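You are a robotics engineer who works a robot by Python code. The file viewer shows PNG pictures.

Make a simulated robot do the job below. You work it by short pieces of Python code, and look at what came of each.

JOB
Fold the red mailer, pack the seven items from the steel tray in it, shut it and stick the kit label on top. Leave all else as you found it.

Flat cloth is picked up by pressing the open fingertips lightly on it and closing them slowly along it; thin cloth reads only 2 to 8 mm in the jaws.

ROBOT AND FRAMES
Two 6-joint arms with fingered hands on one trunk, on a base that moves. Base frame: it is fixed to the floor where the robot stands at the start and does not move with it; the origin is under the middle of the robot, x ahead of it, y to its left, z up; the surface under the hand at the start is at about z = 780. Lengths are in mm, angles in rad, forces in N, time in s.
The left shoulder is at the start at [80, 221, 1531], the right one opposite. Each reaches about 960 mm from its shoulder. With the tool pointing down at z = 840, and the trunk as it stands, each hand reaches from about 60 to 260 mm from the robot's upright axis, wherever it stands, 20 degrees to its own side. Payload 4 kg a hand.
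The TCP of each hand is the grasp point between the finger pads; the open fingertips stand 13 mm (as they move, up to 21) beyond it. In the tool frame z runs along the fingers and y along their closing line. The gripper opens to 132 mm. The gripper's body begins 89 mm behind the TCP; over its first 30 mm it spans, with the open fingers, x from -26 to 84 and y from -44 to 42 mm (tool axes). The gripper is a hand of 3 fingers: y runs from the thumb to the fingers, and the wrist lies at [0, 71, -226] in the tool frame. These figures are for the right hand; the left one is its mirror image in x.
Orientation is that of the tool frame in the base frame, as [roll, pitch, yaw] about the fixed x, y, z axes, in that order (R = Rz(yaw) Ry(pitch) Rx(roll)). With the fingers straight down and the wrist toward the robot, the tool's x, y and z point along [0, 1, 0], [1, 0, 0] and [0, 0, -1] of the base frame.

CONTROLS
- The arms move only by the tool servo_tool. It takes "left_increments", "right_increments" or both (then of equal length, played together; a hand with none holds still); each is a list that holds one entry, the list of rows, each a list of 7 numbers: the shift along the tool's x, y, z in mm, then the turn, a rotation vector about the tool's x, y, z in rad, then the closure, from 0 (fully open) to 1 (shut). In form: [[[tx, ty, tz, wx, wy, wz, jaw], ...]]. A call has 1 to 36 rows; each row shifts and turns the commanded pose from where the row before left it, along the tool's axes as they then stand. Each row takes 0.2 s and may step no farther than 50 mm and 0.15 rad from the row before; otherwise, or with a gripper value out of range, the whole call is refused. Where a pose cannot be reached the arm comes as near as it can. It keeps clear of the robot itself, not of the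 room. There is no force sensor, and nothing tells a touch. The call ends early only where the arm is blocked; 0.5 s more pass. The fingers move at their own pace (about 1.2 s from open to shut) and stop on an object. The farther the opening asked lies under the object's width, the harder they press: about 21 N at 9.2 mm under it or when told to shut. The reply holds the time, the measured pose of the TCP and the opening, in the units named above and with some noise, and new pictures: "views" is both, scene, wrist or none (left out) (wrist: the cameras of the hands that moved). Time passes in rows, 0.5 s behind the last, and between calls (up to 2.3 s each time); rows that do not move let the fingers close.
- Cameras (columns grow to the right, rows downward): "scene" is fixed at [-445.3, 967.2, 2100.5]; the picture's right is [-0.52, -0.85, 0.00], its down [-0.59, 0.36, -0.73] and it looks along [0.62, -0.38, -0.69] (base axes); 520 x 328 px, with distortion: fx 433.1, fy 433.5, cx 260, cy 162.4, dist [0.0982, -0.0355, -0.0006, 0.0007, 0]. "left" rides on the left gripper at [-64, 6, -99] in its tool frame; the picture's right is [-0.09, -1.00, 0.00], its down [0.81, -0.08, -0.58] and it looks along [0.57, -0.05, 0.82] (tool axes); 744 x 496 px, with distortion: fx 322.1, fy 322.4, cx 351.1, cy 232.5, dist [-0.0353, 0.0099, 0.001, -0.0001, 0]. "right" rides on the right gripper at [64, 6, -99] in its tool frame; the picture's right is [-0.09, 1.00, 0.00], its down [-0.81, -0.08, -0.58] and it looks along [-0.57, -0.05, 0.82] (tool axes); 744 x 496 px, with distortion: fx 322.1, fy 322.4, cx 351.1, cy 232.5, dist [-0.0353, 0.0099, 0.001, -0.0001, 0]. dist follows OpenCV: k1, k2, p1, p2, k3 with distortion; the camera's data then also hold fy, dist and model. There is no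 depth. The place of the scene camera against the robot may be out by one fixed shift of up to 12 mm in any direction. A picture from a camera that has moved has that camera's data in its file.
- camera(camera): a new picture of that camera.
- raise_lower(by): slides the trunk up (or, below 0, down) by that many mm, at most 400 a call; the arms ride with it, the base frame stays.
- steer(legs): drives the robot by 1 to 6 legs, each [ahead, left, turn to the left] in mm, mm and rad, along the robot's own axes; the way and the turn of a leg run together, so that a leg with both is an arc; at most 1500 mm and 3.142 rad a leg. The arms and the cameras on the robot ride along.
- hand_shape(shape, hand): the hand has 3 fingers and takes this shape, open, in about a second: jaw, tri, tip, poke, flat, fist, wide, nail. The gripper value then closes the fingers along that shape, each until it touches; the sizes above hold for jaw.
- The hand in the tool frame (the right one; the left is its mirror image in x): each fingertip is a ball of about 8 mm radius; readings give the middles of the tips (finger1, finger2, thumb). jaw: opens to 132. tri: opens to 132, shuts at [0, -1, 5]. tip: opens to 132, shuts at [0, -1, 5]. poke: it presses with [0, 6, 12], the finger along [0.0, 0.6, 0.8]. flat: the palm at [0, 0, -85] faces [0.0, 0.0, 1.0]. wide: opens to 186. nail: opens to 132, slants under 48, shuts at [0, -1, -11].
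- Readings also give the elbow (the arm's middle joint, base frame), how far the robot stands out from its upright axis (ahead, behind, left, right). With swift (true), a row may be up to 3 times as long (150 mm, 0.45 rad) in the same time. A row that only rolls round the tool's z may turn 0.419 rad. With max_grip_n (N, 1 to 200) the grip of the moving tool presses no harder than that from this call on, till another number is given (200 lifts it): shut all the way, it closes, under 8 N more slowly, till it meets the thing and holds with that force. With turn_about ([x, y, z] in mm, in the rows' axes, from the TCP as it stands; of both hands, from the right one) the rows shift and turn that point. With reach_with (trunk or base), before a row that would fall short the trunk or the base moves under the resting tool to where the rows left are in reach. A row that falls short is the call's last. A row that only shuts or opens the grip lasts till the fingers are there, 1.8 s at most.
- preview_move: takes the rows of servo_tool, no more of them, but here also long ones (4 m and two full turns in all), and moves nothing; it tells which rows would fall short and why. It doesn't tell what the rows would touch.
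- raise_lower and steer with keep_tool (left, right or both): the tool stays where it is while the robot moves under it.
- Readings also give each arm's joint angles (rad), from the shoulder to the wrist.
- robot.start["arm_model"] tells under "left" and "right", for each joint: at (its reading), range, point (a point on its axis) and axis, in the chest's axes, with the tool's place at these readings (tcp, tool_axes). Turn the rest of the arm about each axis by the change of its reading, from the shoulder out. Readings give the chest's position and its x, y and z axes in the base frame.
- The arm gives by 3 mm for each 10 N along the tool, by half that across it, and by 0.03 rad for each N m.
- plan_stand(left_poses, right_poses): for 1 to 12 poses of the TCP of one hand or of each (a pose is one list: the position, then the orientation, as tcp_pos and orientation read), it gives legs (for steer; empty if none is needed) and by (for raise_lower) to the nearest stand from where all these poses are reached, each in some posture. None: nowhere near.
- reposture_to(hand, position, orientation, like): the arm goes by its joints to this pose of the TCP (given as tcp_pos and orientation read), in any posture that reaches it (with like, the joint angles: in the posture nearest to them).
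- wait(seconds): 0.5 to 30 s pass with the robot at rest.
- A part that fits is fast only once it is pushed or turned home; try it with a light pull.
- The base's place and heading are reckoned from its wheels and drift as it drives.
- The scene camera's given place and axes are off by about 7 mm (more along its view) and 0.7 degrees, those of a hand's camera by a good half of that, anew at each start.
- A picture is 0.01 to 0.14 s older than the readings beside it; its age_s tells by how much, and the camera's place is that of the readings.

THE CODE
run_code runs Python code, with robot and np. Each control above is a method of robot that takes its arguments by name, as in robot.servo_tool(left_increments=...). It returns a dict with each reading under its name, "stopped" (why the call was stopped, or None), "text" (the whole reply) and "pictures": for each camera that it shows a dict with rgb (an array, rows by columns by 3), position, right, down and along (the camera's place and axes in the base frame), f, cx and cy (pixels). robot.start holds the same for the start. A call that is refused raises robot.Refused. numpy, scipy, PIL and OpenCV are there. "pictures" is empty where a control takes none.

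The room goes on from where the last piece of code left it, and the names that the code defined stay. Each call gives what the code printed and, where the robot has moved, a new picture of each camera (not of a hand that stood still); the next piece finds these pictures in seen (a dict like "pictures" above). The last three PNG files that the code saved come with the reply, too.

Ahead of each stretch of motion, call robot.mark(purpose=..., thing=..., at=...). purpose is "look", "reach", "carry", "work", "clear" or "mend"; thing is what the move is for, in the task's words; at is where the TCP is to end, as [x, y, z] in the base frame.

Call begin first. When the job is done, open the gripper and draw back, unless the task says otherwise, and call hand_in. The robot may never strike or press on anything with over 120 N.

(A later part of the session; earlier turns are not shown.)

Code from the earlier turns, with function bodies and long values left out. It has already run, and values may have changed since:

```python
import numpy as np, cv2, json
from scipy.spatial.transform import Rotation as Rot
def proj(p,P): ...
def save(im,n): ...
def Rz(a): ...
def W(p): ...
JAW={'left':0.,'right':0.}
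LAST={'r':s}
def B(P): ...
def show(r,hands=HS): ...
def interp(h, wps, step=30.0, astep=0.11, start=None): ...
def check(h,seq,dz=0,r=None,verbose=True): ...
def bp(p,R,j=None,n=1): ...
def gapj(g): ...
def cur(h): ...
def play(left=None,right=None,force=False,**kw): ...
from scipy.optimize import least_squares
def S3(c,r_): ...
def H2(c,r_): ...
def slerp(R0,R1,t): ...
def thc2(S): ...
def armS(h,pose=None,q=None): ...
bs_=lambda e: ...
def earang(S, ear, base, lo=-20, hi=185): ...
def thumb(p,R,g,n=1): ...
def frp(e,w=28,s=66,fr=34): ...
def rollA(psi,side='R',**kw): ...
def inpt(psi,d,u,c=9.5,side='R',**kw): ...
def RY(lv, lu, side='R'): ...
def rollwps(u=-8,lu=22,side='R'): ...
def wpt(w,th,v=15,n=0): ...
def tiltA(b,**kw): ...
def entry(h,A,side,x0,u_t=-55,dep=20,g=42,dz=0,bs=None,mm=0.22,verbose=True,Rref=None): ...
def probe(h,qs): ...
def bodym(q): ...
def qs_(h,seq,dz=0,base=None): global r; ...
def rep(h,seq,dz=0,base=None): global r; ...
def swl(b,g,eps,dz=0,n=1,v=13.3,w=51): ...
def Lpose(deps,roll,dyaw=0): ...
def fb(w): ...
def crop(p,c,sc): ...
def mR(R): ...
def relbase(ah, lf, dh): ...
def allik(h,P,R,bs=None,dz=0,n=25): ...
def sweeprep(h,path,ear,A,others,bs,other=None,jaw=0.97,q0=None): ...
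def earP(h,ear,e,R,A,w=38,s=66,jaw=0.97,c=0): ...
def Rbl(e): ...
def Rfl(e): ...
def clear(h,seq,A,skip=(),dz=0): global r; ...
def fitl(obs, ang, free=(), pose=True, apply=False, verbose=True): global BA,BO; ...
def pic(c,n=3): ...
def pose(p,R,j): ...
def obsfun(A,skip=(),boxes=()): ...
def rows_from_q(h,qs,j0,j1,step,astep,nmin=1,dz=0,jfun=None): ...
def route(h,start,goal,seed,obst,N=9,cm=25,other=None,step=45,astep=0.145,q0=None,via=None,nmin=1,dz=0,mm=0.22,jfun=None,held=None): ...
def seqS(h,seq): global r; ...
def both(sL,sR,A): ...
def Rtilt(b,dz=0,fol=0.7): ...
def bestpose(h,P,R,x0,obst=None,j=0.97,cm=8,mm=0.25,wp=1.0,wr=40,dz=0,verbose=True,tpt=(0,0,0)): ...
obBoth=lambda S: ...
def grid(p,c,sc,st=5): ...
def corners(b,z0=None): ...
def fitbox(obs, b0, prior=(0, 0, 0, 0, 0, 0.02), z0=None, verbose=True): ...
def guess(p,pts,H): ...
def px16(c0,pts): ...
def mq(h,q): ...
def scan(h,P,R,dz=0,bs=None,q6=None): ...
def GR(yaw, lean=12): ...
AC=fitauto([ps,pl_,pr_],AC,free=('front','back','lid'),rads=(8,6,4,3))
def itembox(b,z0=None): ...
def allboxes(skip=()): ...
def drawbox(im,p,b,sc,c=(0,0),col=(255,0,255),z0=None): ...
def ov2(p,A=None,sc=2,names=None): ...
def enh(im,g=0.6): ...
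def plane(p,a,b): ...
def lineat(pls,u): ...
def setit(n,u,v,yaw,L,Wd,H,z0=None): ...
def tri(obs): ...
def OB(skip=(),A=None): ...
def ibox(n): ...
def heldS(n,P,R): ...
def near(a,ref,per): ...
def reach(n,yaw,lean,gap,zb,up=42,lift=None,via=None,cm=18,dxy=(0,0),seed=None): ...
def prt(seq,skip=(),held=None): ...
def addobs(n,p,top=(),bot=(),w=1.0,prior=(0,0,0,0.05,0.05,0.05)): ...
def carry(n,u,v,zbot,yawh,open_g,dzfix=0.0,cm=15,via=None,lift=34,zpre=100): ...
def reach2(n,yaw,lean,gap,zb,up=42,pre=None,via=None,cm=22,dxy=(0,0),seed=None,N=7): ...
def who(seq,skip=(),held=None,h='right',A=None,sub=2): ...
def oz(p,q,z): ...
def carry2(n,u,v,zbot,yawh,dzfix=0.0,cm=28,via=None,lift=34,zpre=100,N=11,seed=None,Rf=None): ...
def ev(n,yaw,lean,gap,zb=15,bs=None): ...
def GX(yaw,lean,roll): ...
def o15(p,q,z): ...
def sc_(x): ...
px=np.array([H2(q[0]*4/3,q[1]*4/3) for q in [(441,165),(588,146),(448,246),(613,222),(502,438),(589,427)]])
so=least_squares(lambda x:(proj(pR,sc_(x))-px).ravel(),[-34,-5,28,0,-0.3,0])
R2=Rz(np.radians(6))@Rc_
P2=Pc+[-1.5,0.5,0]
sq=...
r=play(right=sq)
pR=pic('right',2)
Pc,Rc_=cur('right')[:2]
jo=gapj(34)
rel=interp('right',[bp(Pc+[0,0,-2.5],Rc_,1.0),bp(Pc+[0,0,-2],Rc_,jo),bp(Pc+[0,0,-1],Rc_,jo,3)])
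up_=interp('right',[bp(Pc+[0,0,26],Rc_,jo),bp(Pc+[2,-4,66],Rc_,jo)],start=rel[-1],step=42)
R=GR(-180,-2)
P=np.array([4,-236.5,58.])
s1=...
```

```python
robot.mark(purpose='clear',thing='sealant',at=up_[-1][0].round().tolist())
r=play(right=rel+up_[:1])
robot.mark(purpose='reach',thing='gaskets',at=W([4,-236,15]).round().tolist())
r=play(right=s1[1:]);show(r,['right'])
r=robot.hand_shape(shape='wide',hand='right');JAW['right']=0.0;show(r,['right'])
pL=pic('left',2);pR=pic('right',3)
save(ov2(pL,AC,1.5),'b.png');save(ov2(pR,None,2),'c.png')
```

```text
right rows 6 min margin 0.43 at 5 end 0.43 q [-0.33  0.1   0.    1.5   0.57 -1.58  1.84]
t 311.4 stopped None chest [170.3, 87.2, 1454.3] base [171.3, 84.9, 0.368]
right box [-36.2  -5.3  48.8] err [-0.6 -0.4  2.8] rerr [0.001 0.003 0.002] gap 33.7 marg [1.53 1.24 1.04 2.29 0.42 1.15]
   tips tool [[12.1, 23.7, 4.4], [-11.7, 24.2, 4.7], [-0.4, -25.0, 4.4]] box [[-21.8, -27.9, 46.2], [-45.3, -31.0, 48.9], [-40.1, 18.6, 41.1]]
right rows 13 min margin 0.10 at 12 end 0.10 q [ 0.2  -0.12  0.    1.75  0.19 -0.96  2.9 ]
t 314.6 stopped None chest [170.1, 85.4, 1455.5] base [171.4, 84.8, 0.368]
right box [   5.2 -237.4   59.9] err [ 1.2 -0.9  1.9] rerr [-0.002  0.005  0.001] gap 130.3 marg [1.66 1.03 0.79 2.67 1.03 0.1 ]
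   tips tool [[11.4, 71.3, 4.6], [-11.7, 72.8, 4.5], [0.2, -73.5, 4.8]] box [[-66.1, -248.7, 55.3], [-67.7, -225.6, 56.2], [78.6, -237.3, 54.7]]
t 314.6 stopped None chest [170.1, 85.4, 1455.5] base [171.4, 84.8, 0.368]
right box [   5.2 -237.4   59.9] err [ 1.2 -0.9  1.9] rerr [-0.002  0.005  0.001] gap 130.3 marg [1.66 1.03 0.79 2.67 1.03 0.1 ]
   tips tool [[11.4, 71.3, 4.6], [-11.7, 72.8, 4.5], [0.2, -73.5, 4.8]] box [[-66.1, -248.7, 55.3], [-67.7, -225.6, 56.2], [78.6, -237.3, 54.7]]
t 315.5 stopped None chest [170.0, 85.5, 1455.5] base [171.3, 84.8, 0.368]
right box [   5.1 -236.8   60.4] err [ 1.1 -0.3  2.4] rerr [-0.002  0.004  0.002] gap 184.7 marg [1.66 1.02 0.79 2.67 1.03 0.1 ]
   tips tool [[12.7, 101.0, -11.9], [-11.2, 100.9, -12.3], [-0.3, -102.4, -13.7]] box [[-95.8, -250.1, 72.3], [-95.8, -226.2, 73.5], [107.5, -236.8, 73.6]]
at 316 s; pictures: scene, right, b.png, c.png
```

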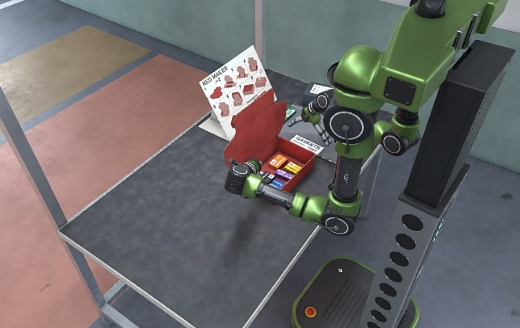

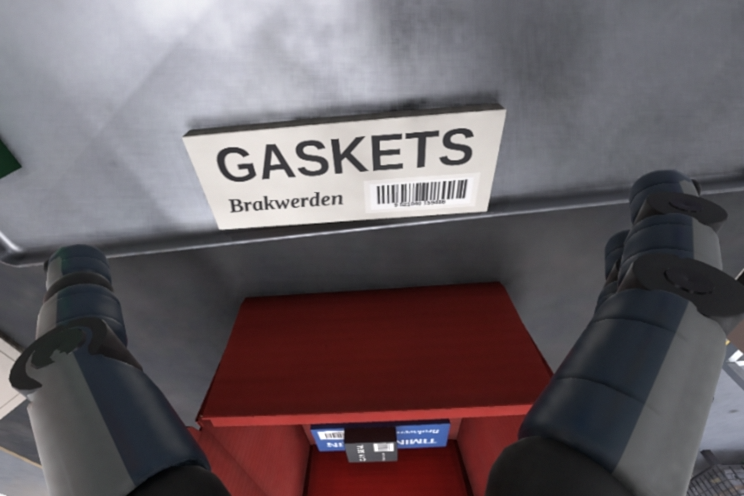

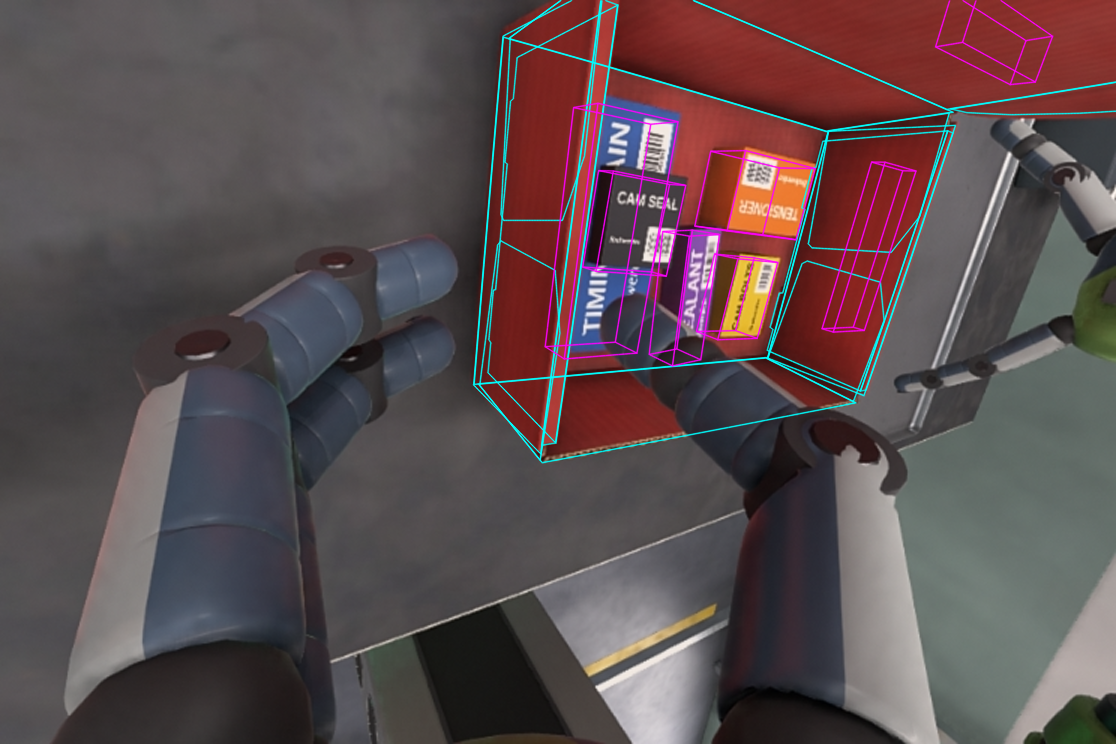

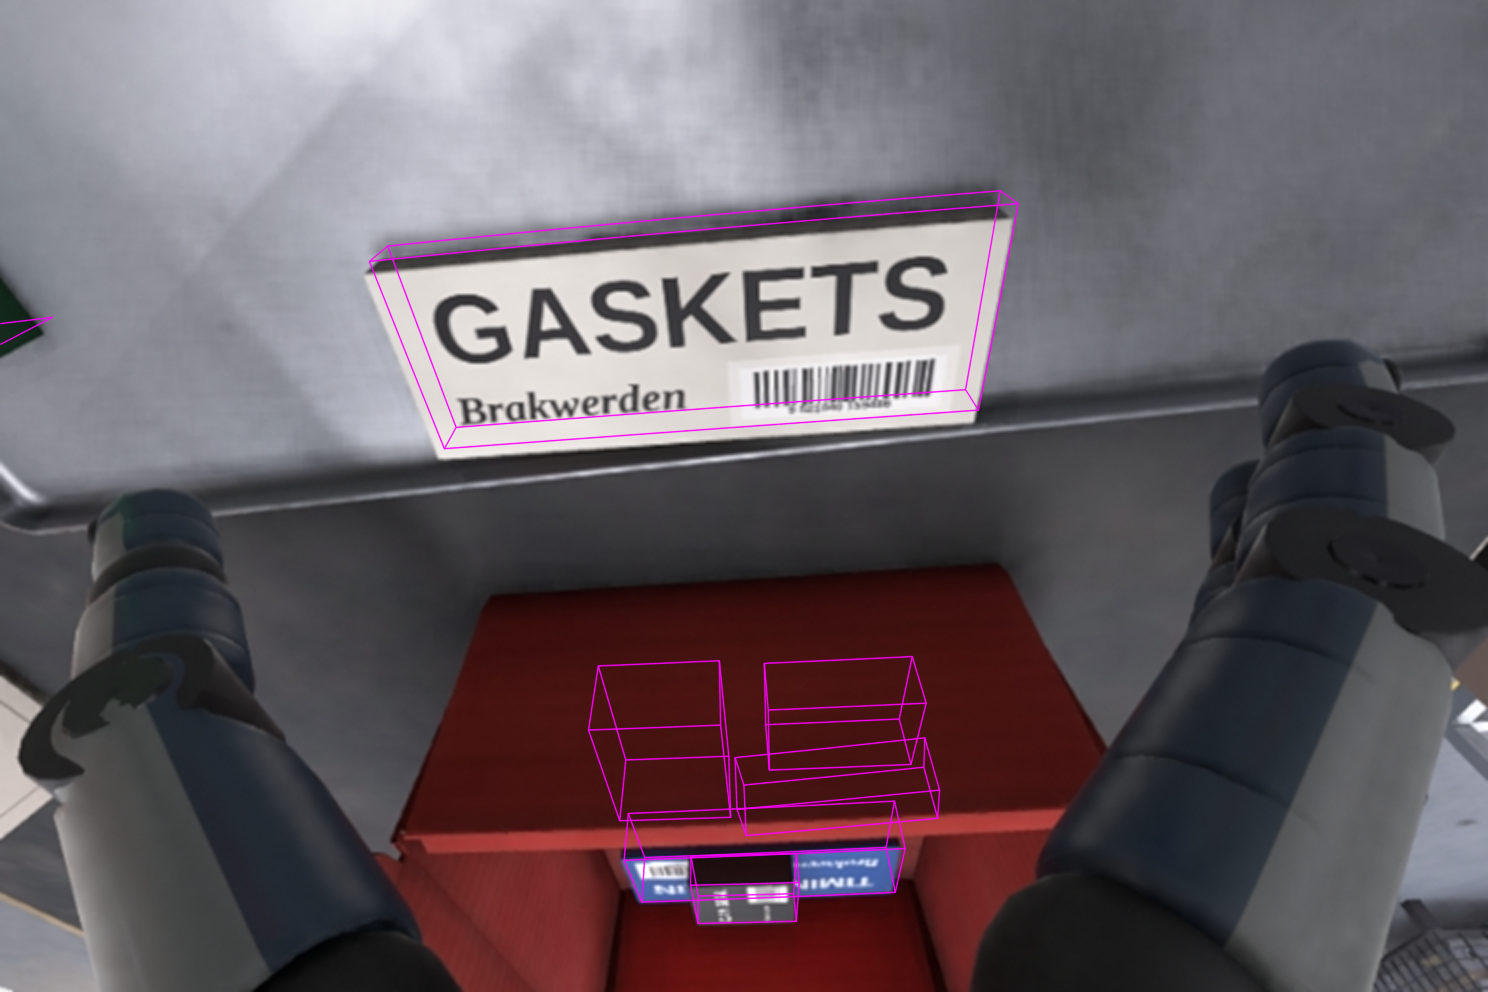

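```python
C=np.array([oz(pR,q,13.3) for q in [(365,273),(1013,217),(975,422),(438,460)]]);e=C[0]+C[3]-C[1]-C[2];print(C,C.mean(0),np.linalg.norm(C-np.roll(C,1,0),axis=1).round(1),np.degrees(np.arctan2(e[1],e[0])))
print(oz(pR,(997,205),2.5),oz(pR,(383,258),2.5))
setit('gask',*C.mean(0)[:2],np.degrees(np.arctan2(e[1],e[0])),150,55,10.8,2.5)
c,ya,dim=ibox('gask');Pc,Rc_=cur('right')[:2]
R=GR(-180+ya,-1)
P1=np.array([c[0]-1.3,c[1]-0.8,22.])
jw=1-162/186
sq=interp('right',[bp(P1,R,jw,2),bp(P1,R,jw)])
print(check('right',sq).round(2))
r=play(right=sq);show(r,['right'])
pR=pic('right',3);save(ov2(pR,None,2),'c.png')
```

```text
[[  82.1 -259.3   13.3]
 [ -67.5 -258.8   13.3]
 [ -67.7 -203.8   13.3]
 [  83.2 -204.1   13.3]] [   7.525 -231.5     13.3  ] [ 55.2 149.6  55.  150.9] -0.15253416080669474
[ -67.9 -258.4    2.5] [  82.3 -259.1    2.5]
right rows 3 min margin 0.09 at 1 end 0.09 q [ 0.17 -0.1   0.    1.63  0.16 -0.85  2.91]
[0.09 0.09 0.09]
right rows 3 min margin 0.09 at 1 end 0.09 q [ 0.17 -0.1   0.    1.63  0.16 -0.85  2.91]
t 316.7 stopped None chest [170.0, 85.5, 1455.5] base [171.4, 84.8, 0.368]
right box [   6.7 -231.8   24.8] err [0.4 0.5 2.8] rerr [0.003 0.007 0.004] gap 164.9 marg [1.69 1.03 0.9  2.69 1.14 0.09]
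   tips tool [[11.6, 90.6, -6.3], [-12.0, 88.7, -3.8], [0.1, -89.1, -5.0]] box [[-83.9, -243.7, 31.3], [-82.0, -220.0, 29.4], [95.8, -232.0, 29.3]]
t 316.7 stopped None chest [170.0, 85.5, 1455.5] base [171.4, 84.8, 0.368]
right box [   6.7 -231.8   24.8] err [0.4 0.5 2.8] rerr [0.003 0.007 0.004] gap 164.9 marg [1.69 1.03 0.9  2.69 1.14 0.09]
   tips tool [[11.6, 90.6, -6.3], [-12.0, 88.7, -3.8], [0.1, -89.1, -5.0]] box [[-83.9, -243.7, 31.3], [-82.0, -220.0, 29.4], [95.8, -232.0, 29.3]]
at 317 s; pictures: scene, right, c.png
```

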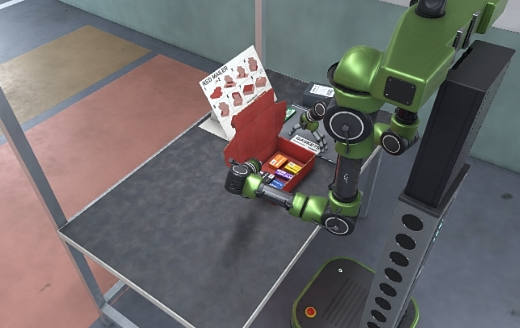

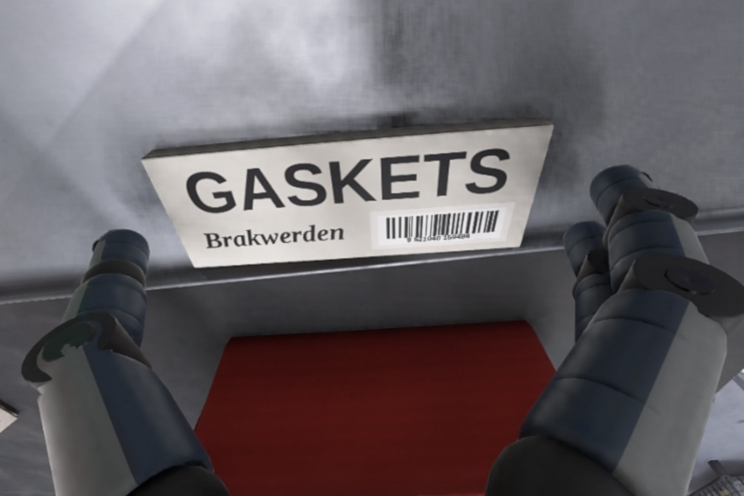

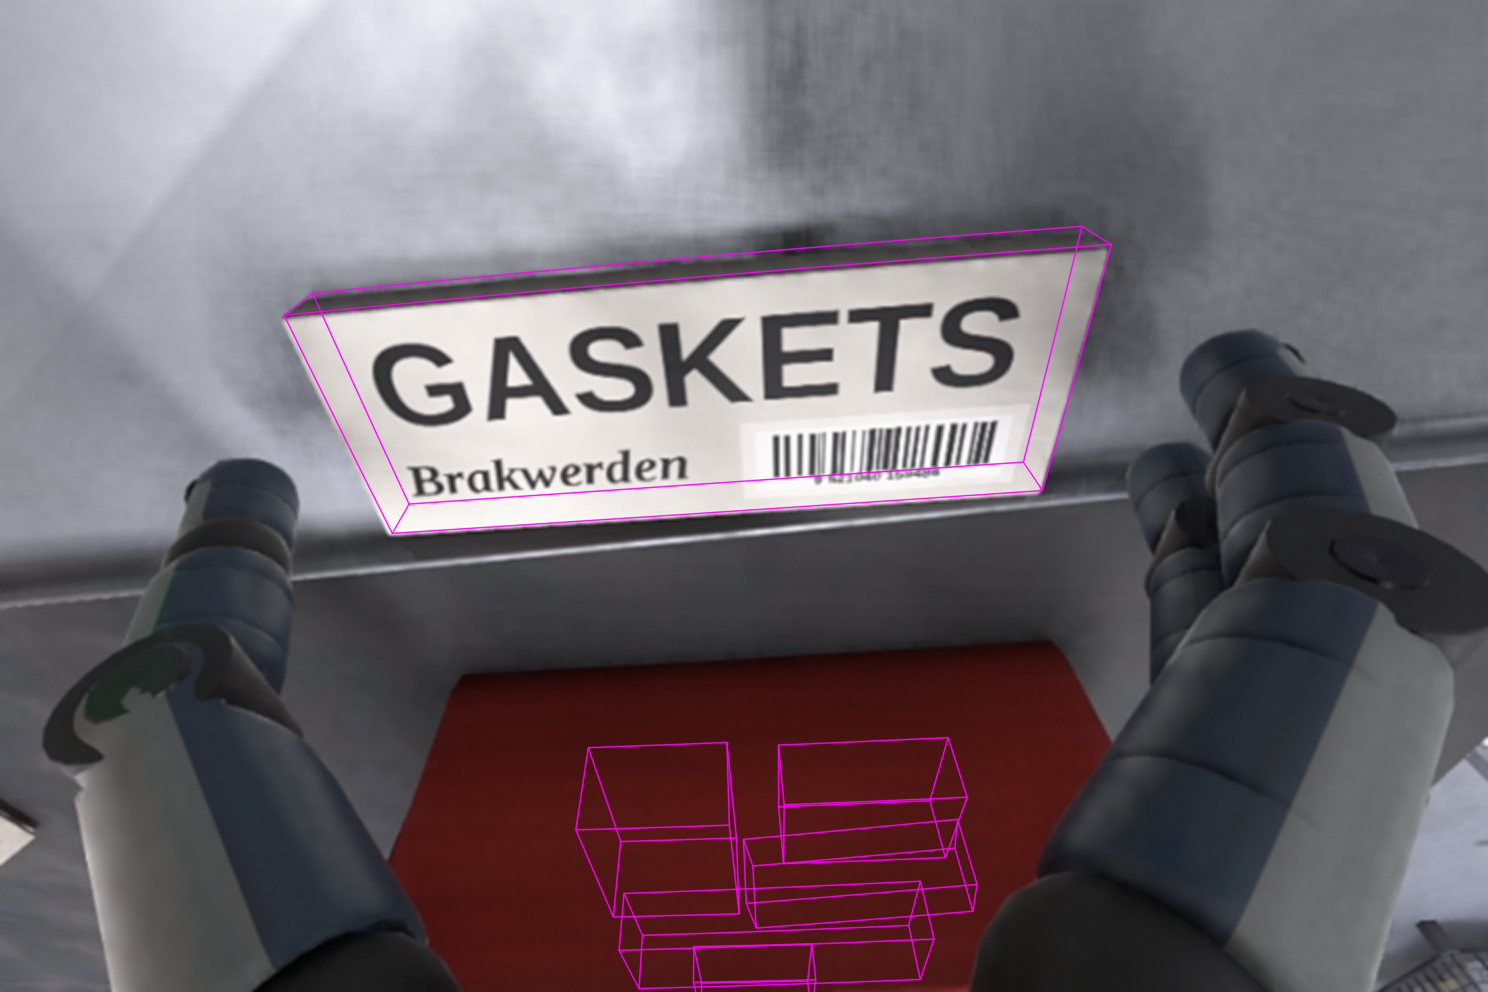

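```python
Pc,Rc_=cur('right')[:2]
P=Pc+[0.8,0,-15.5];j2=1-158/186
sq=interp('right',[bp(P+[0,0,5],Rc_,j2),bp(P,Rc_,j2),bp(P,Rc_,j2),bp(P,Rc_,0.45)])
r=play(right=sq,max_grip_n=12);show(r,['right'])
pR0=pic('right',3);save(ov2(pR0,None,2),'c.png')
```

```text
right rows 4 min margin 0.09 at 0 end 0.10 q [ 0.17 -0.09  0.    1.58  0.17 -0.8   2.91]
t 318.4 stopped None chest [170.1, 87.8, 1453.3] base [171.3, 84.8, 0.368]
right box [   8.2 -232.    12.1] err [1.2 0.3 5.6] rerr [0.004 0.005 0.003] gap 147.8 marg [1.69 1.04 0.95 2.68 1.18 0.1 ]
   tips tool [[11.4, 82.1, -0.1], [-12.0, 82.0, 0.9], [0.0, -83.3, -1.1]] box [[-73.9, -243.4, 12.2], [-73.8, -220.0, 11.8], [91.5, -232.0, 12.9]]
t 318.4 stopped None chest [170.1, 87.8, 1453.3] base [171.3, 84.8, 0.368]
right box [   8.2 -232.    12.1] err [1.2 0.3 5.6] rerr [0.004 0.005 0.003] gap 147.8 marg [1.69 1.04 0.95 2.68 1.18 0.1 ]
   tips tool [[11.4, 82.1, -0.1], [-12.0, 82.0, 0.9], [0.0, -83.3, -1.1]] box [[-73.9, -243.4, 12.2], [-73.8, -220.0, 11.8], [91.5, -232.0, 12.9]]
at 318 s; pictures: scene, right, c.png
```

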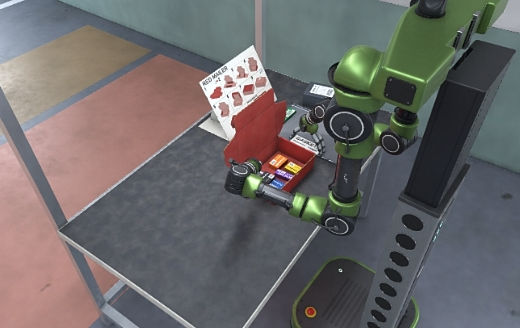

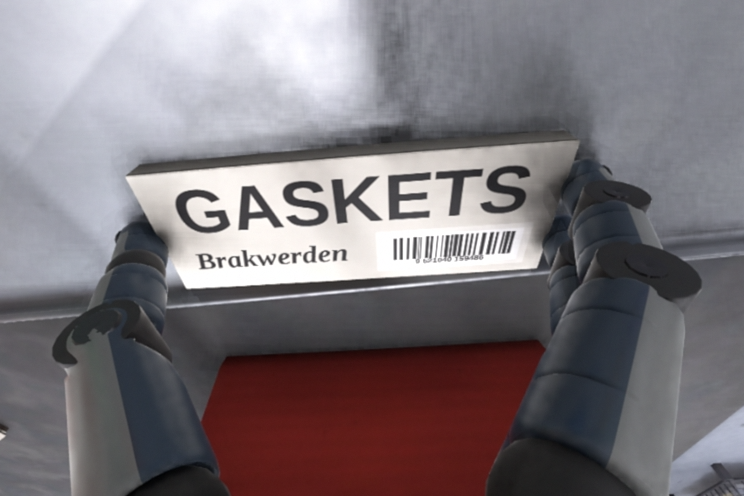

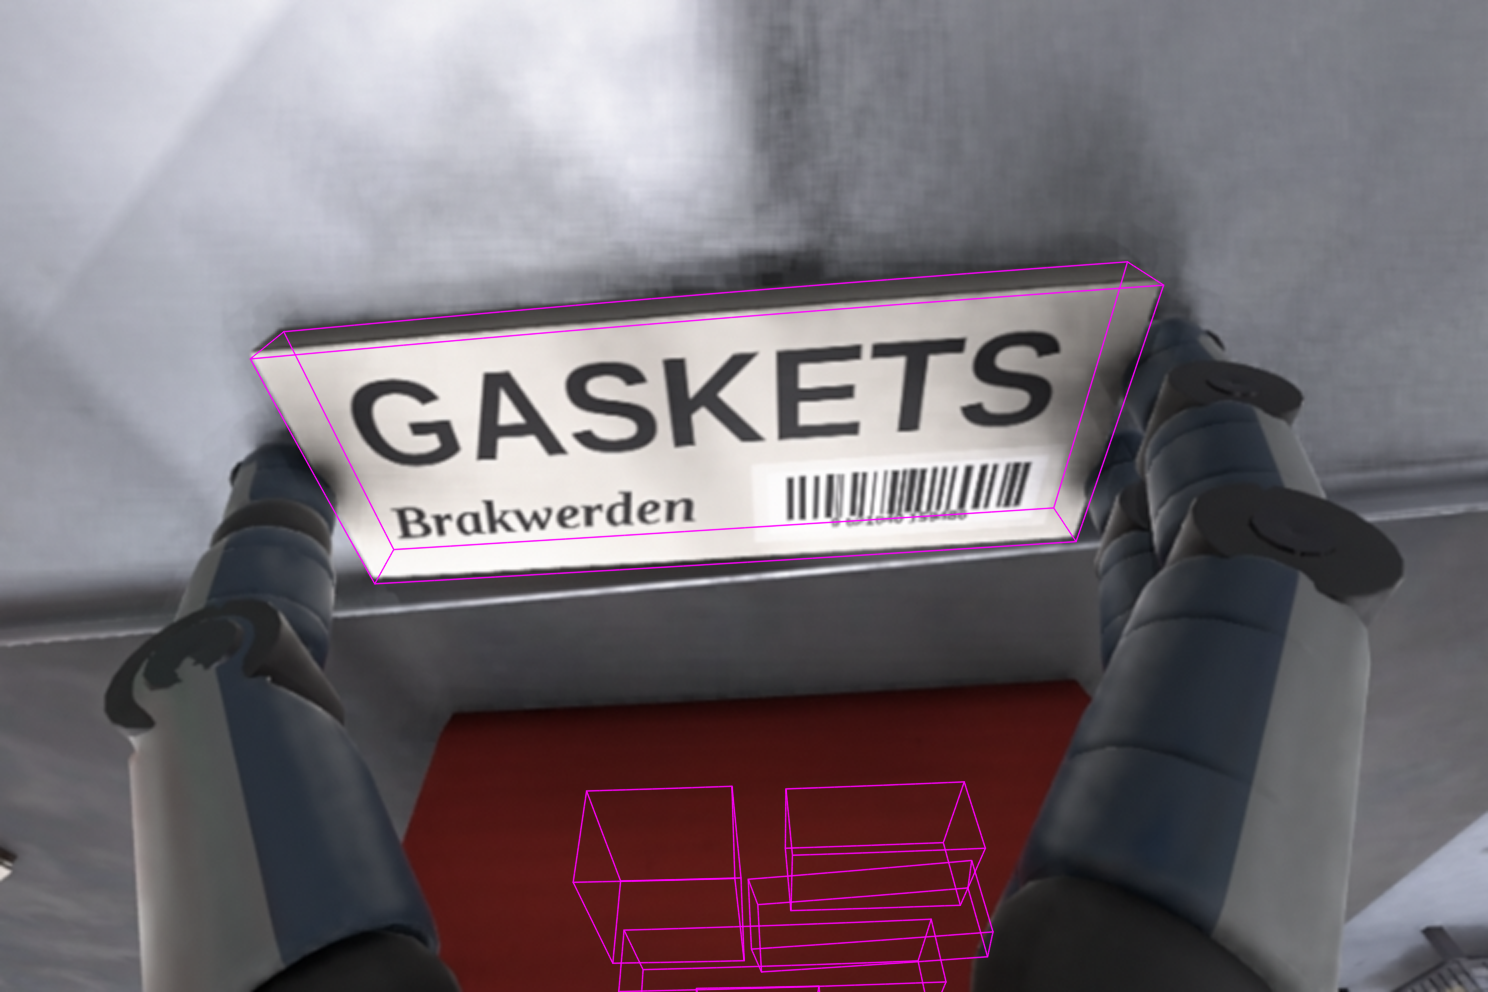

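```python
setit('gask',8.3,-232,-0.1,150,55,10.8,2.5)
r=LAST['r'];Pm=B(r['right_tcp_pos']);Pc,Rc_=cur('right')[:2]
robot.mark(purpose='carry',thing='gaskets',at=W([-50,0,38]).round().tolist())
sq=interp('right',[bp(Pc+[0,0,6],Rc_,0.45),bp(Pc+[0,-1,17],Rc_,0.45)])
r=play(right=sq);show(r,['right'])
pR=pic('right',2)
save(np.vstack([crop(pR0,(100,110,650,310),2.5),crop(pR,(100,110,650,310),2.5)]),'c.png')
```

```text
right rows 2 min margin 0.10 at 1 end 0.10 q [ 0.18 -0.1   0.    1.64  0.17 -0.86  2.91]
t 319.3 stopped None chest [170.6, 87.8, 1453.3] base [171.4, 84.9, 0.368]
right box [   6.7 -232.8   25.9] err [-0.3  0.5  2.4] rerr [0.003 0.007 0.004] gap 146.8 marg [1.68 1.03 0.9  2.69 1.13 0.1 ]
   tips tool [[12.3, 81.4, 1.2], [-11.9, 81.3, 2.1], [0.2, -81.5, 0.4]] box [[-74.7, -245.2, 24.9], [-74.6, -220.9, 24.5], [88.2, -232.9, 25.0]]
t 319.3 stopped None chest [170.6, 87.8, 1453.3] base [171.4, 84.9, 0.368]
right box [   6.7 -232.8   25.9] err [-0.3  0.5  2.4] rerr [0.003 0.007 0.004] gap 146.8 marg [1.68 1.03 0.9  2.69 1.13 0.1 ]
   tips tool [[12.3, 81.4, 1.2], [-11.9, 81.3, 2.1], [0.2, -81.5, 0.4]] box [[-74.7, -245.2, 24.9], [-74.6, -220.9, 24.5], [88.2, -232.9, 25.0]]
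at 319 s; pictures: scene, right, c.png
```

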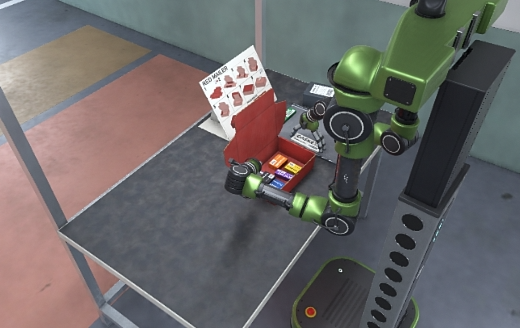

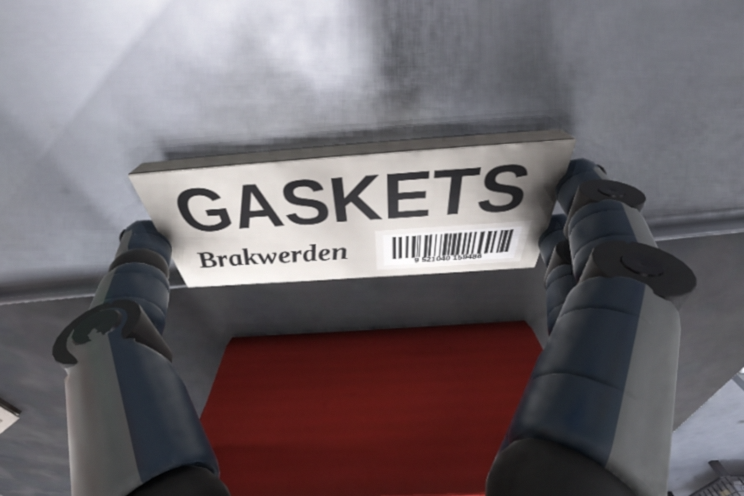

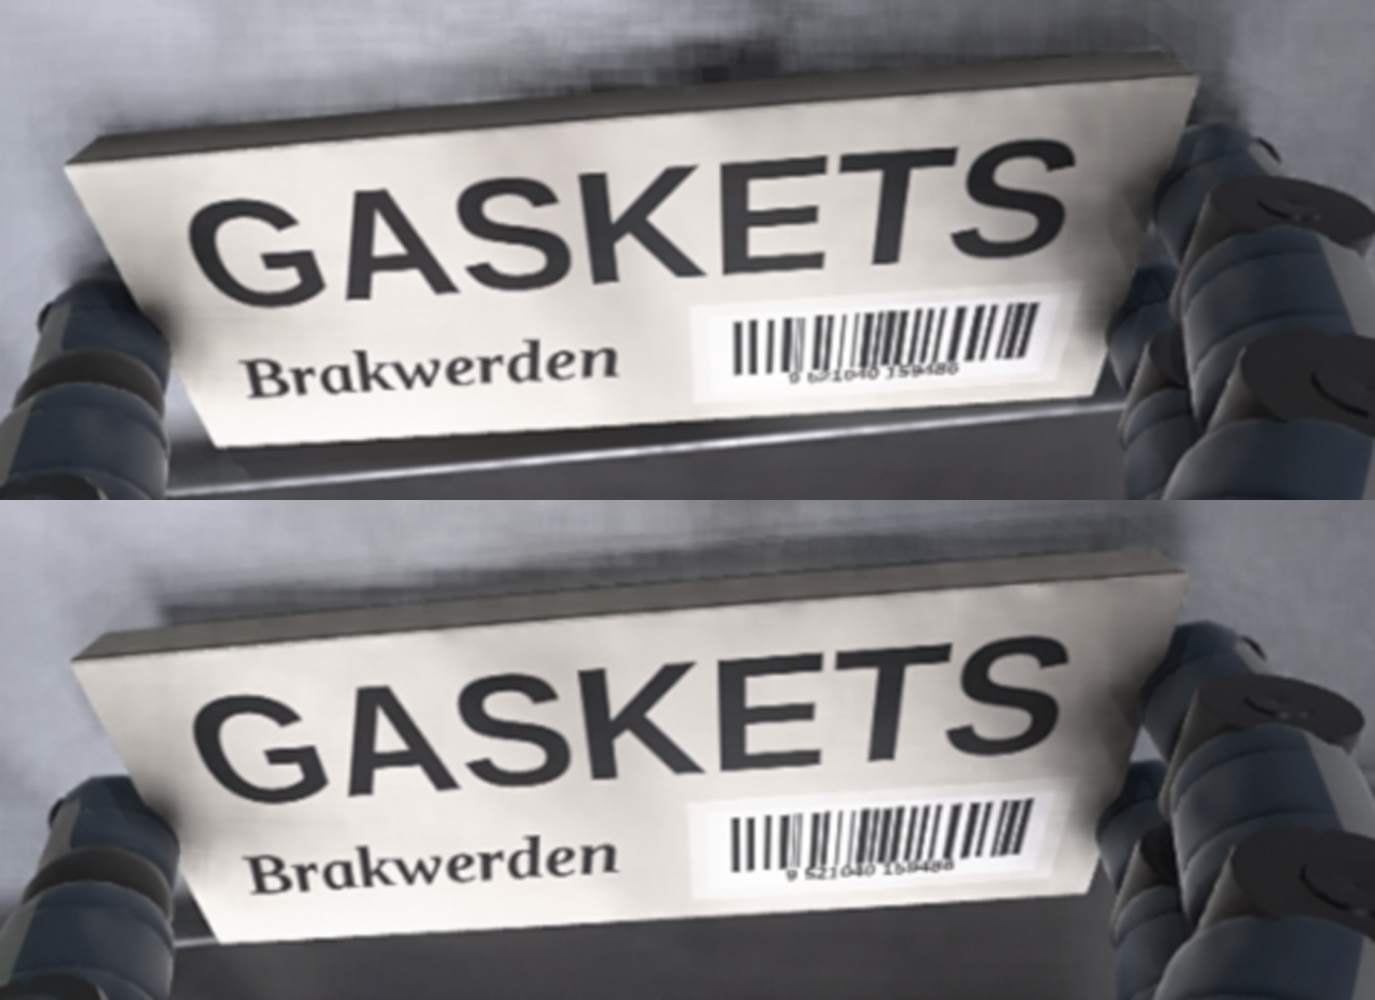

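```python
setit('gask',6.8,-232.9,-0.1,150,55,10.8,14.8)
r=LAST['r'];Pm=B(r['right_tcp_pos']);Pc,Rc_=cur('right')[:2];c,ya,dim=ibox('gask');held=heldS('gask',Pm,Rc_)
y0=np.degrees(np.arctan2(Rc_[1,1],Rc_[0,1]));dy=(-90-y0+180)%360-180;Rd=Rz(np.radians(dy));R=Rd@Rc_
P=np.array([-49,0,26.8])+Rd@(Pm-c)+[0,0,Pc[2]-Pm[2]];jh=gapj(147)
st=interp('right',[bp(Pc+[0,-2,22],Rc_,jh)])
rt=route('right',st[-1],pose(P+[8,0,66],R,jh),[-0.3,0.05,0,1.7,0.6,-1.5,1.8],OB(('gask',)),N=13,via=[(0,-215,110),(-20,-120,135)],cm=26,other=lambda x:armS('left'),held=held,mm=0.1)
s2=interp('right',[bp(P+[1,0,36],R,jh),bp(P+[0,0,12],R,jh),bp(P,R,jh)],start=rt[-1],step=32)
who(st+rt+s2,('gask',),held);print(P)
```

```text
right 16 rows; margin 0.09 (row 0, joint 5) body 0.48 (row 1) low 26
(7,-235,46|17 rim-held) (-2,-214,82|34 rim-held) (-10,-190,112|24 outR-held) (-14,-169,120|24 outR-held) (-17,-150,123|25 outR-held) (-19,-132,124|25 outR-held) (-22,-114,124|25 outR-held) (-24,-96,123|25 inR-held) (-27,-78,123|26 outR-held) (-29,-60,121|26 inR-held) (-33,-41,117|24 inR-held) (-37,-21,110|26 inR-f100) (-41,0,102|30 front-held) (-48,0,72|19 front-held) (-49,0,48|2 seal-held) (-49,0,36|-2 sealant-held)
[-49.089  -0.09   35.5  ]
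at 319 s; pictures: none, as the robot has not moved
```

```python
sq=[(p[0],p[1],0.45) for p in st+rt+s2]
r=play(right=sq);show(r,['right']);setit('gask',-49,0,-90,150,55,10.8,26.7)
pL=pic('left',2);pR=pic('right',2)
save(ov2(pL,AC,1.5),'b.png');save(ov2(pR,AC,1.5),'c.png')
```

```text
right rows 16 min margin 0.09 at 0 end 0.61 q [-0.29 -0.03  0.    1.61  0.68 -1.4   1.81]
t 323.1 stopped None chest [171.6, 86.7, 1455.7] base [171.4, 84.9, 0.368]
right box [-52.3  -0.   38.1] err [-3.2  0.1  2.6] rerr [ 0.001  0.002 -0.001] gap 146.4 marg [1.57 1.1  0.94 2.19 0.6  1.18]
   tips tool [[12.3, 81.4, 1.2], [-11.9, 81.3, 2.1], [0.2, -81.5, 0.4]] box [[-40.1, -81.4, 36.5], [-64.3, -81.3, 36.1], [-52.0, 81.5, 37.8]]
t 323.1 stopped None chest [171.6, 86.7, 1455.7] base [171.4, 84.9, 0.368]
right box [-52.3  -0.   38.1] err [-3.2  0.1  2.6] rerr [ 0.001  0.002 -0.001] gap 146.4 marg [1.57 1.1  0.94 2.19 0.6  1.18]
   tips tool [[12.3, 81.4, 1.2], [-11.9, 81.3, 2.1], [0.2, -81.5, 0.4]] box [[-40.1, -81.4, 36.5], [-64.3, -81.3, 36.1], [-52.0, 81.5, 37.8]]
at 323 s; pictures: scene, right, b.png, c.png
```

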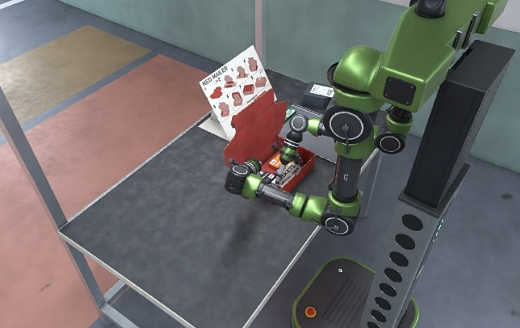

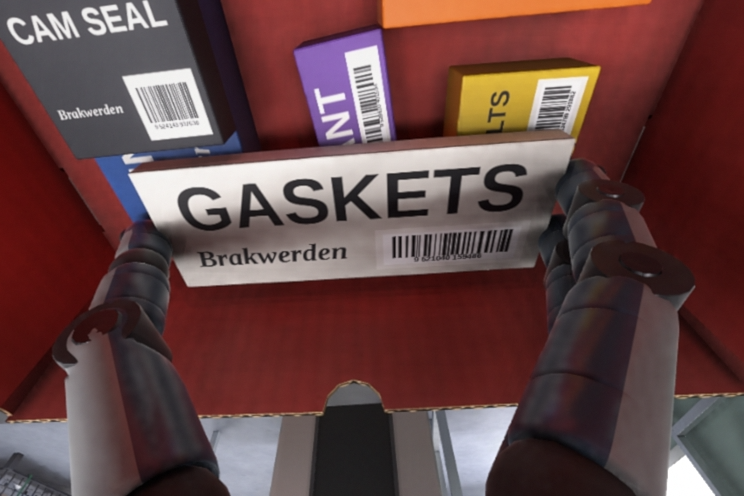

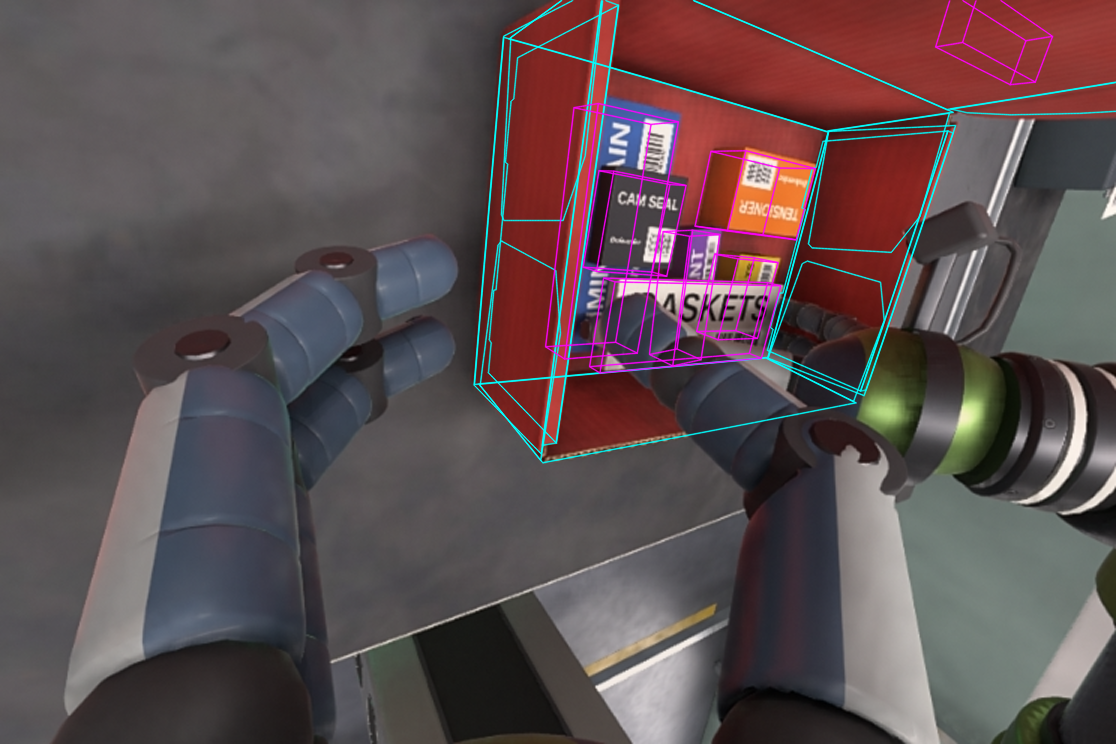

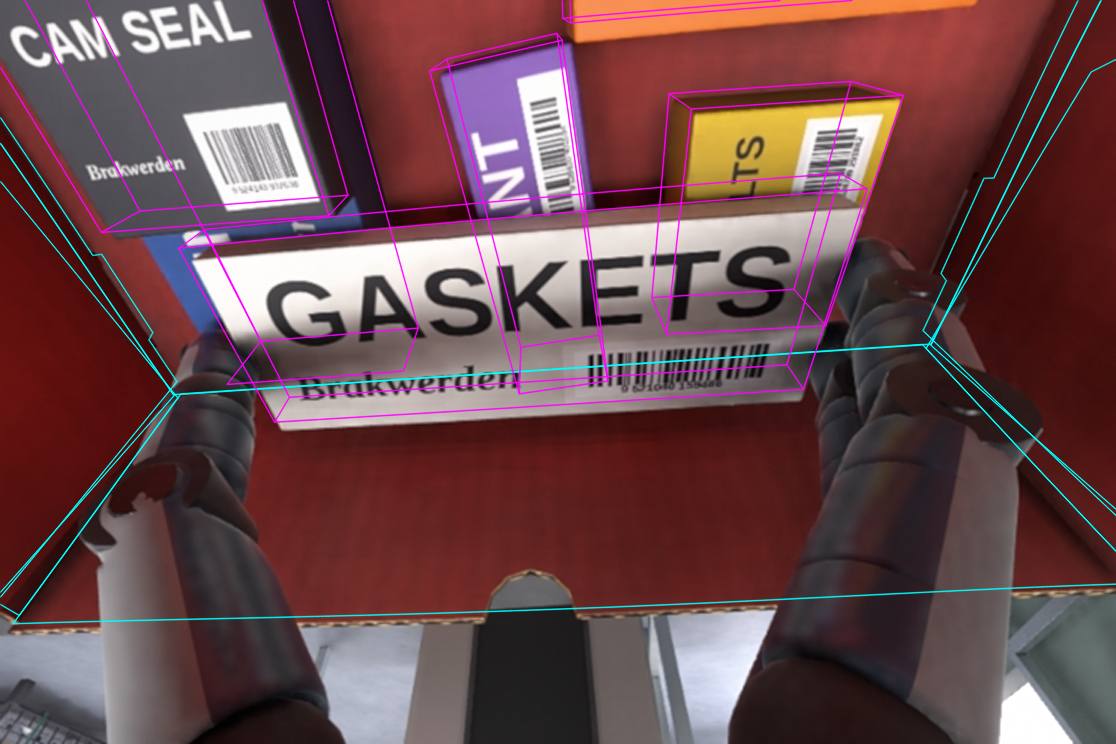

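```python
def playw(seq,**kw):
    r=play(right=[(p[0],p[1],1-132*(1-p[2])/186) for p in seq],**kw);JAW['right']=seq[-1][2];return r
jh=gapj(102);JAW['right']=jh
Pc,Rc_=cur('right')[:2];jo=gapj(163);P0=Pc+[5.5,0,-1.5]
rel=interp('right',[bp(P0,Rc_,jh),bp(P0,Rc_,jh),bp(P0,Rc_,jo),bp(P0+[0,0,1],Rc_,jo,2)])
up_=interp('right',[bp(P0+[0,0,24],Rc_,jo),bp(P0+[4,-4,58],Rc_,jo)],start=rel[-1],step=42)
setit('gask',-48.5,0,-90,150,55,10.8,26)
c,ya,dim=ibox('guide');R=GR(-179,2);P=np.array([c[0],c[1],60.]);print(c,ya,dim)
s1=up_+route('right',up_[-1],pose(P,R,gapj(54)),[0.29,0.5,0,1.0,0.25,-0.8,2.72],OB(),N=11,via=[(-20,-100,135),(60,-290,110)],cm=30,other=lambda x:armS('left'),mm=0.15,jfun=lambda f:jo+(gapj(54)-jo)*min(1,f*2))
who(s1)
```

```text
[ 198.857 -331.802    2.5  ] -88.91036089624262 [158.808  38.617  18.827]
right 15 rows; margin 0.27 (row 14, joint 5) body 0.52 (row 9) low 38
(-44,0,58|20 gask-f100) (-40,-4,92|30 inR-f100) (-27,-32,117|26 inR-f100) (-18,-59,128|28 inR-f100) (-12,-85,133|30 inR-f200) (-5,-111,135|30 outR-f200) (1,-136,135|32 outR-f200) (7,-163,131|25 outR-th00) (14,-191,123|24 outR-th00) (26,-220,112|29 flapR-th20) (52,-249,101|21 flapR-th20) (87,-272,91|37 flapR-th21) (125,-293,82|43 guide-th00) (162,-312,73|30 guide-th00) (199,-332,60|21 guide-f200)
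at 323 s; pictures: none, as the robot has not moved
```

```python
robot.mark(purpose='clear',thing='gaskets',at=up_[-1][0].round().tolist())
r=playw(rel+up_[:1])
robot.mark(purpose='reach',thing='chain guide',at=W([c[0],c[1],22]).round().tolist())
r=playw(s1[1:])
pL=pic('left',2);pR=pic('right',3)
save(ov2(pL,AC,1.5),'b.png');save(ov2(pR,None,2),'c.png')
```

```text
right rows 6 min margin 0.56 at 5 end 0.56 q [-0.29 -0.02  0.    1.65  0.68 -1.45  1.85]
t 325.5 stopped None chest [171.3, 86.6, 1455.7] base [171.4, 84.8, 0.368]
right box [-44.7  -0.9  59.6] err [-1.1 -0.8  1.6] rerr [ 0.001  0.002 -0.001] gap 162.6 marg [1.58 1.12 0.88 2.19 0.55 1.14]
   tips tool [[11.1, 88.9, -5.7], [-11.5, 89.8, -4.7], [1.0, -89.4, -4.8]] box [[-33.6, -89.8, 64.9], [-56.2, -90.7, 64.4], [-43.5, 88.5, 64.5]]
right rows 14 min margin 0.27 at 13 end 0.27 q [ 0.28  0.49  0.    0.96  0.23 -0.78  2.73]
t 328.9 stopped None chest [173.0, 87.3, 1455.1] base [171.4, 84.8, 0.368]
right box [ 198.  -332.6   62.2] err [-0.8 -0.8  2.2] rerr [ 0.005  0.006 -0.003] gap 53.9 marg [1.59 1.62 0.98 2.63 1.19 0.27]
   tips tool [[11.8, 34.4, 5.1], [-11.6, 35.4, 5.5], [0.2, -36.4, 5.0]] box [[163.8, -345.1, 57.6], [162.5, -321.7, 56.5], [234.4, -332.4, 57.1]]
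at 329 s; pictures: scene, right, b.png, c.png
```

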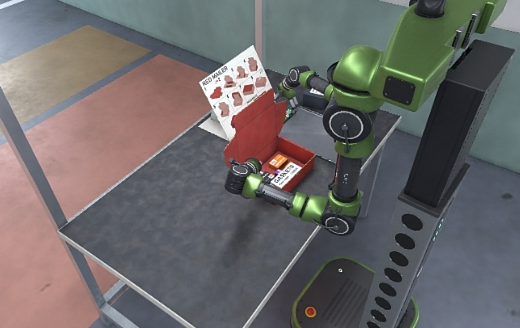

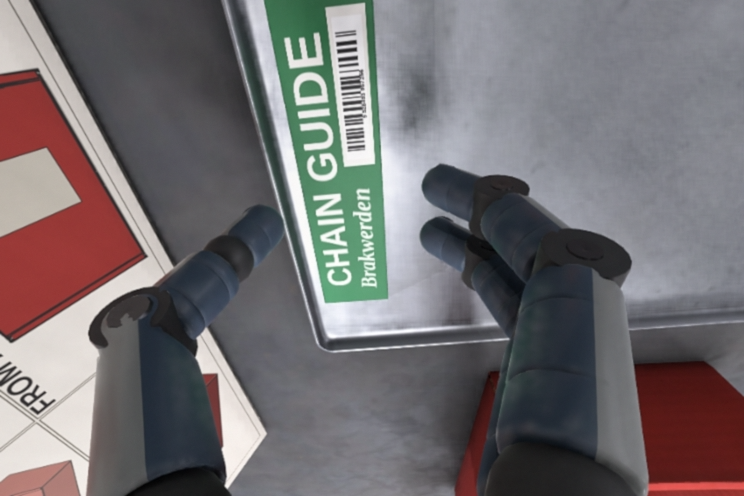

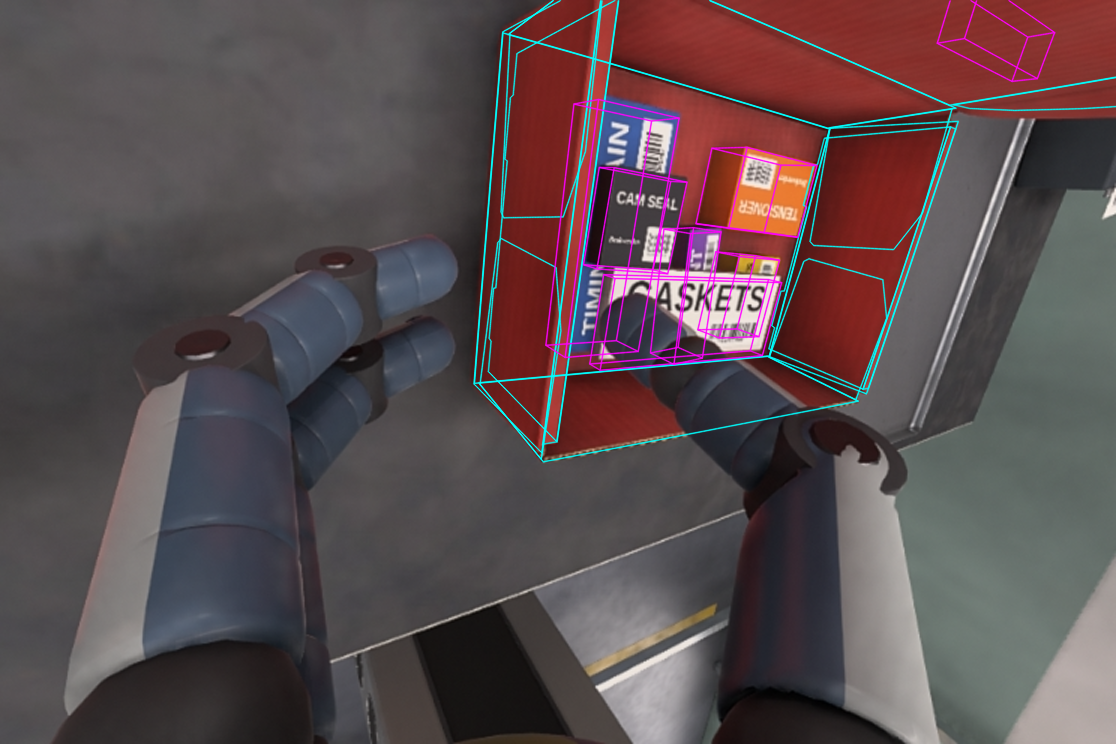

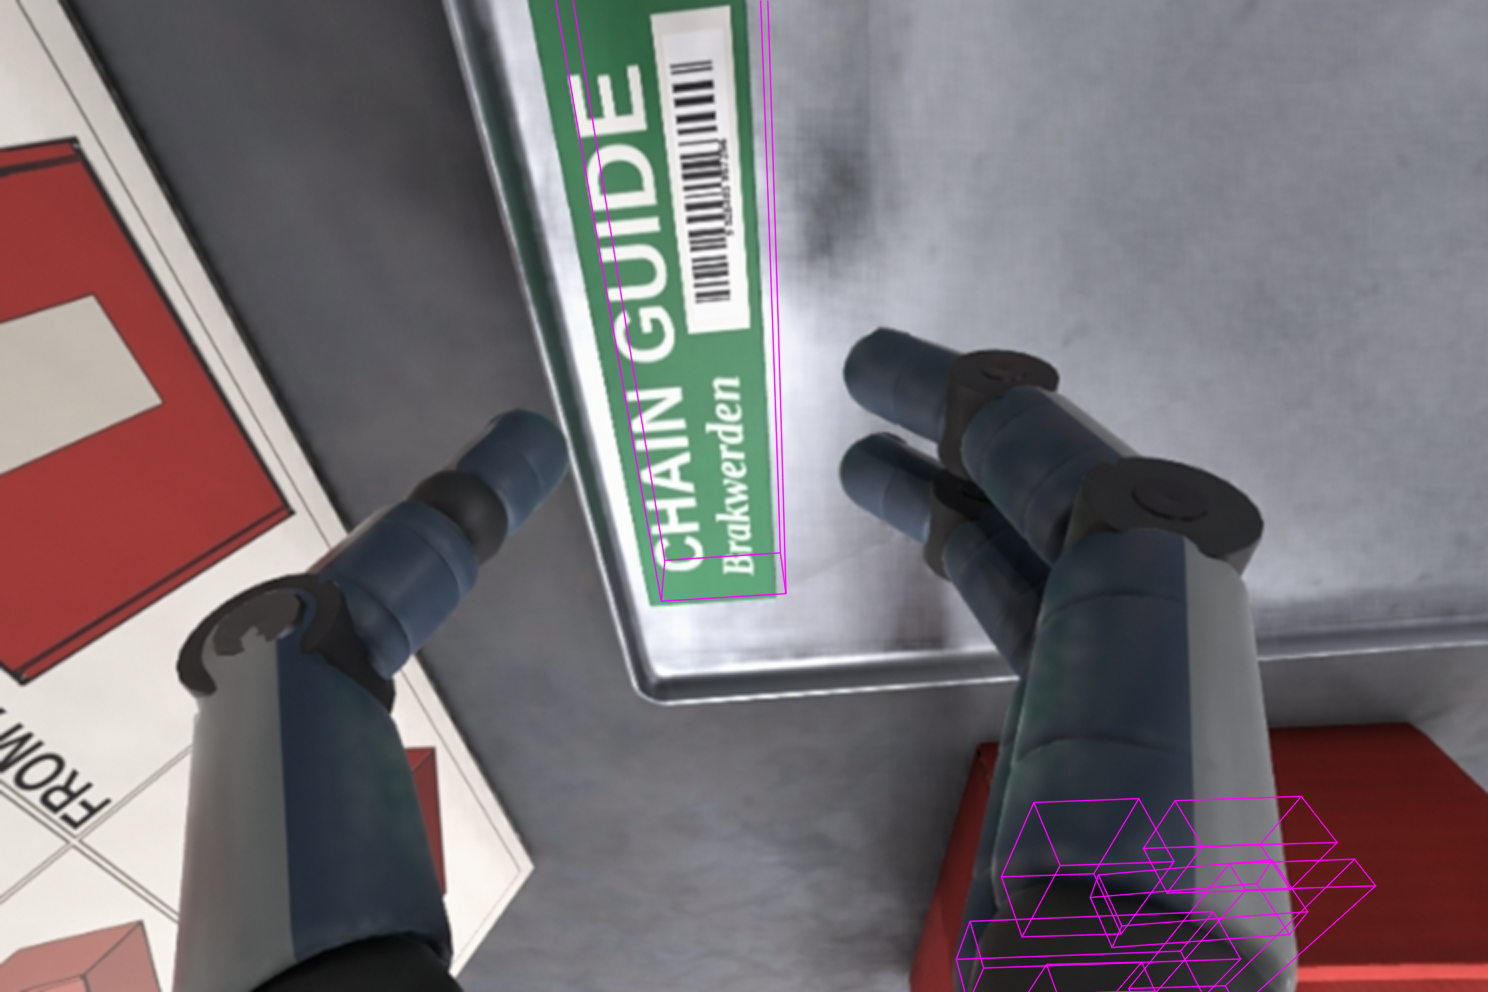

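```python
pCard=pR
print('near',[oz(pR,q,21.3) for q in [(747,2),(775,597)]],'far',[oz(pR,q,21.3) for q in [(529,2),(650,606)]])
print('rim base',[oz(pR,q,2.5) for q in [(527,140),(565,330),(625,600)]],'rim top inner',[oz(pR,q,16) for q in [(497,140),(547,330),(613,590)]],'outer',[oz(pR,q,16) for q in [(482,140),(537,330),(607,590)]])
print('card edge',[oz(pR,q,0) for q in [(532,866),(120,130)]])
save(grid(pR,(220,20,420,220),6,20),'c.png')
```

```text
near [array([ 184.6, -402.2,   21.3]), array([ 181.3, -251.3,   21.3])] far [array([ 224.4, -405.2,   21.3]), array([ 220.3, -249.9,   21.3])]
rim base [array([ 234.7, -380.7,    2.5]), array([ 234.5, -334.5,    2.5]), array([ 232.4, -234.3,    2.5])] rim top inner [array([ 237.5, -382.4,   16. ]), array([ 235.4, -340. ,   16. ]), array([ 232.3, -252.4,   16. ])] outer [array([ 240.6, -382.7,   16. ]), array([ 237.9, -340.2,   16. ]), array([ 234.2, -252.5,   16. ])]
card edge [array([310.9, -37.4,   0. ]), array([ 330.6, -390.6,    0. ])]
at 329 s; pictures: c.png
```

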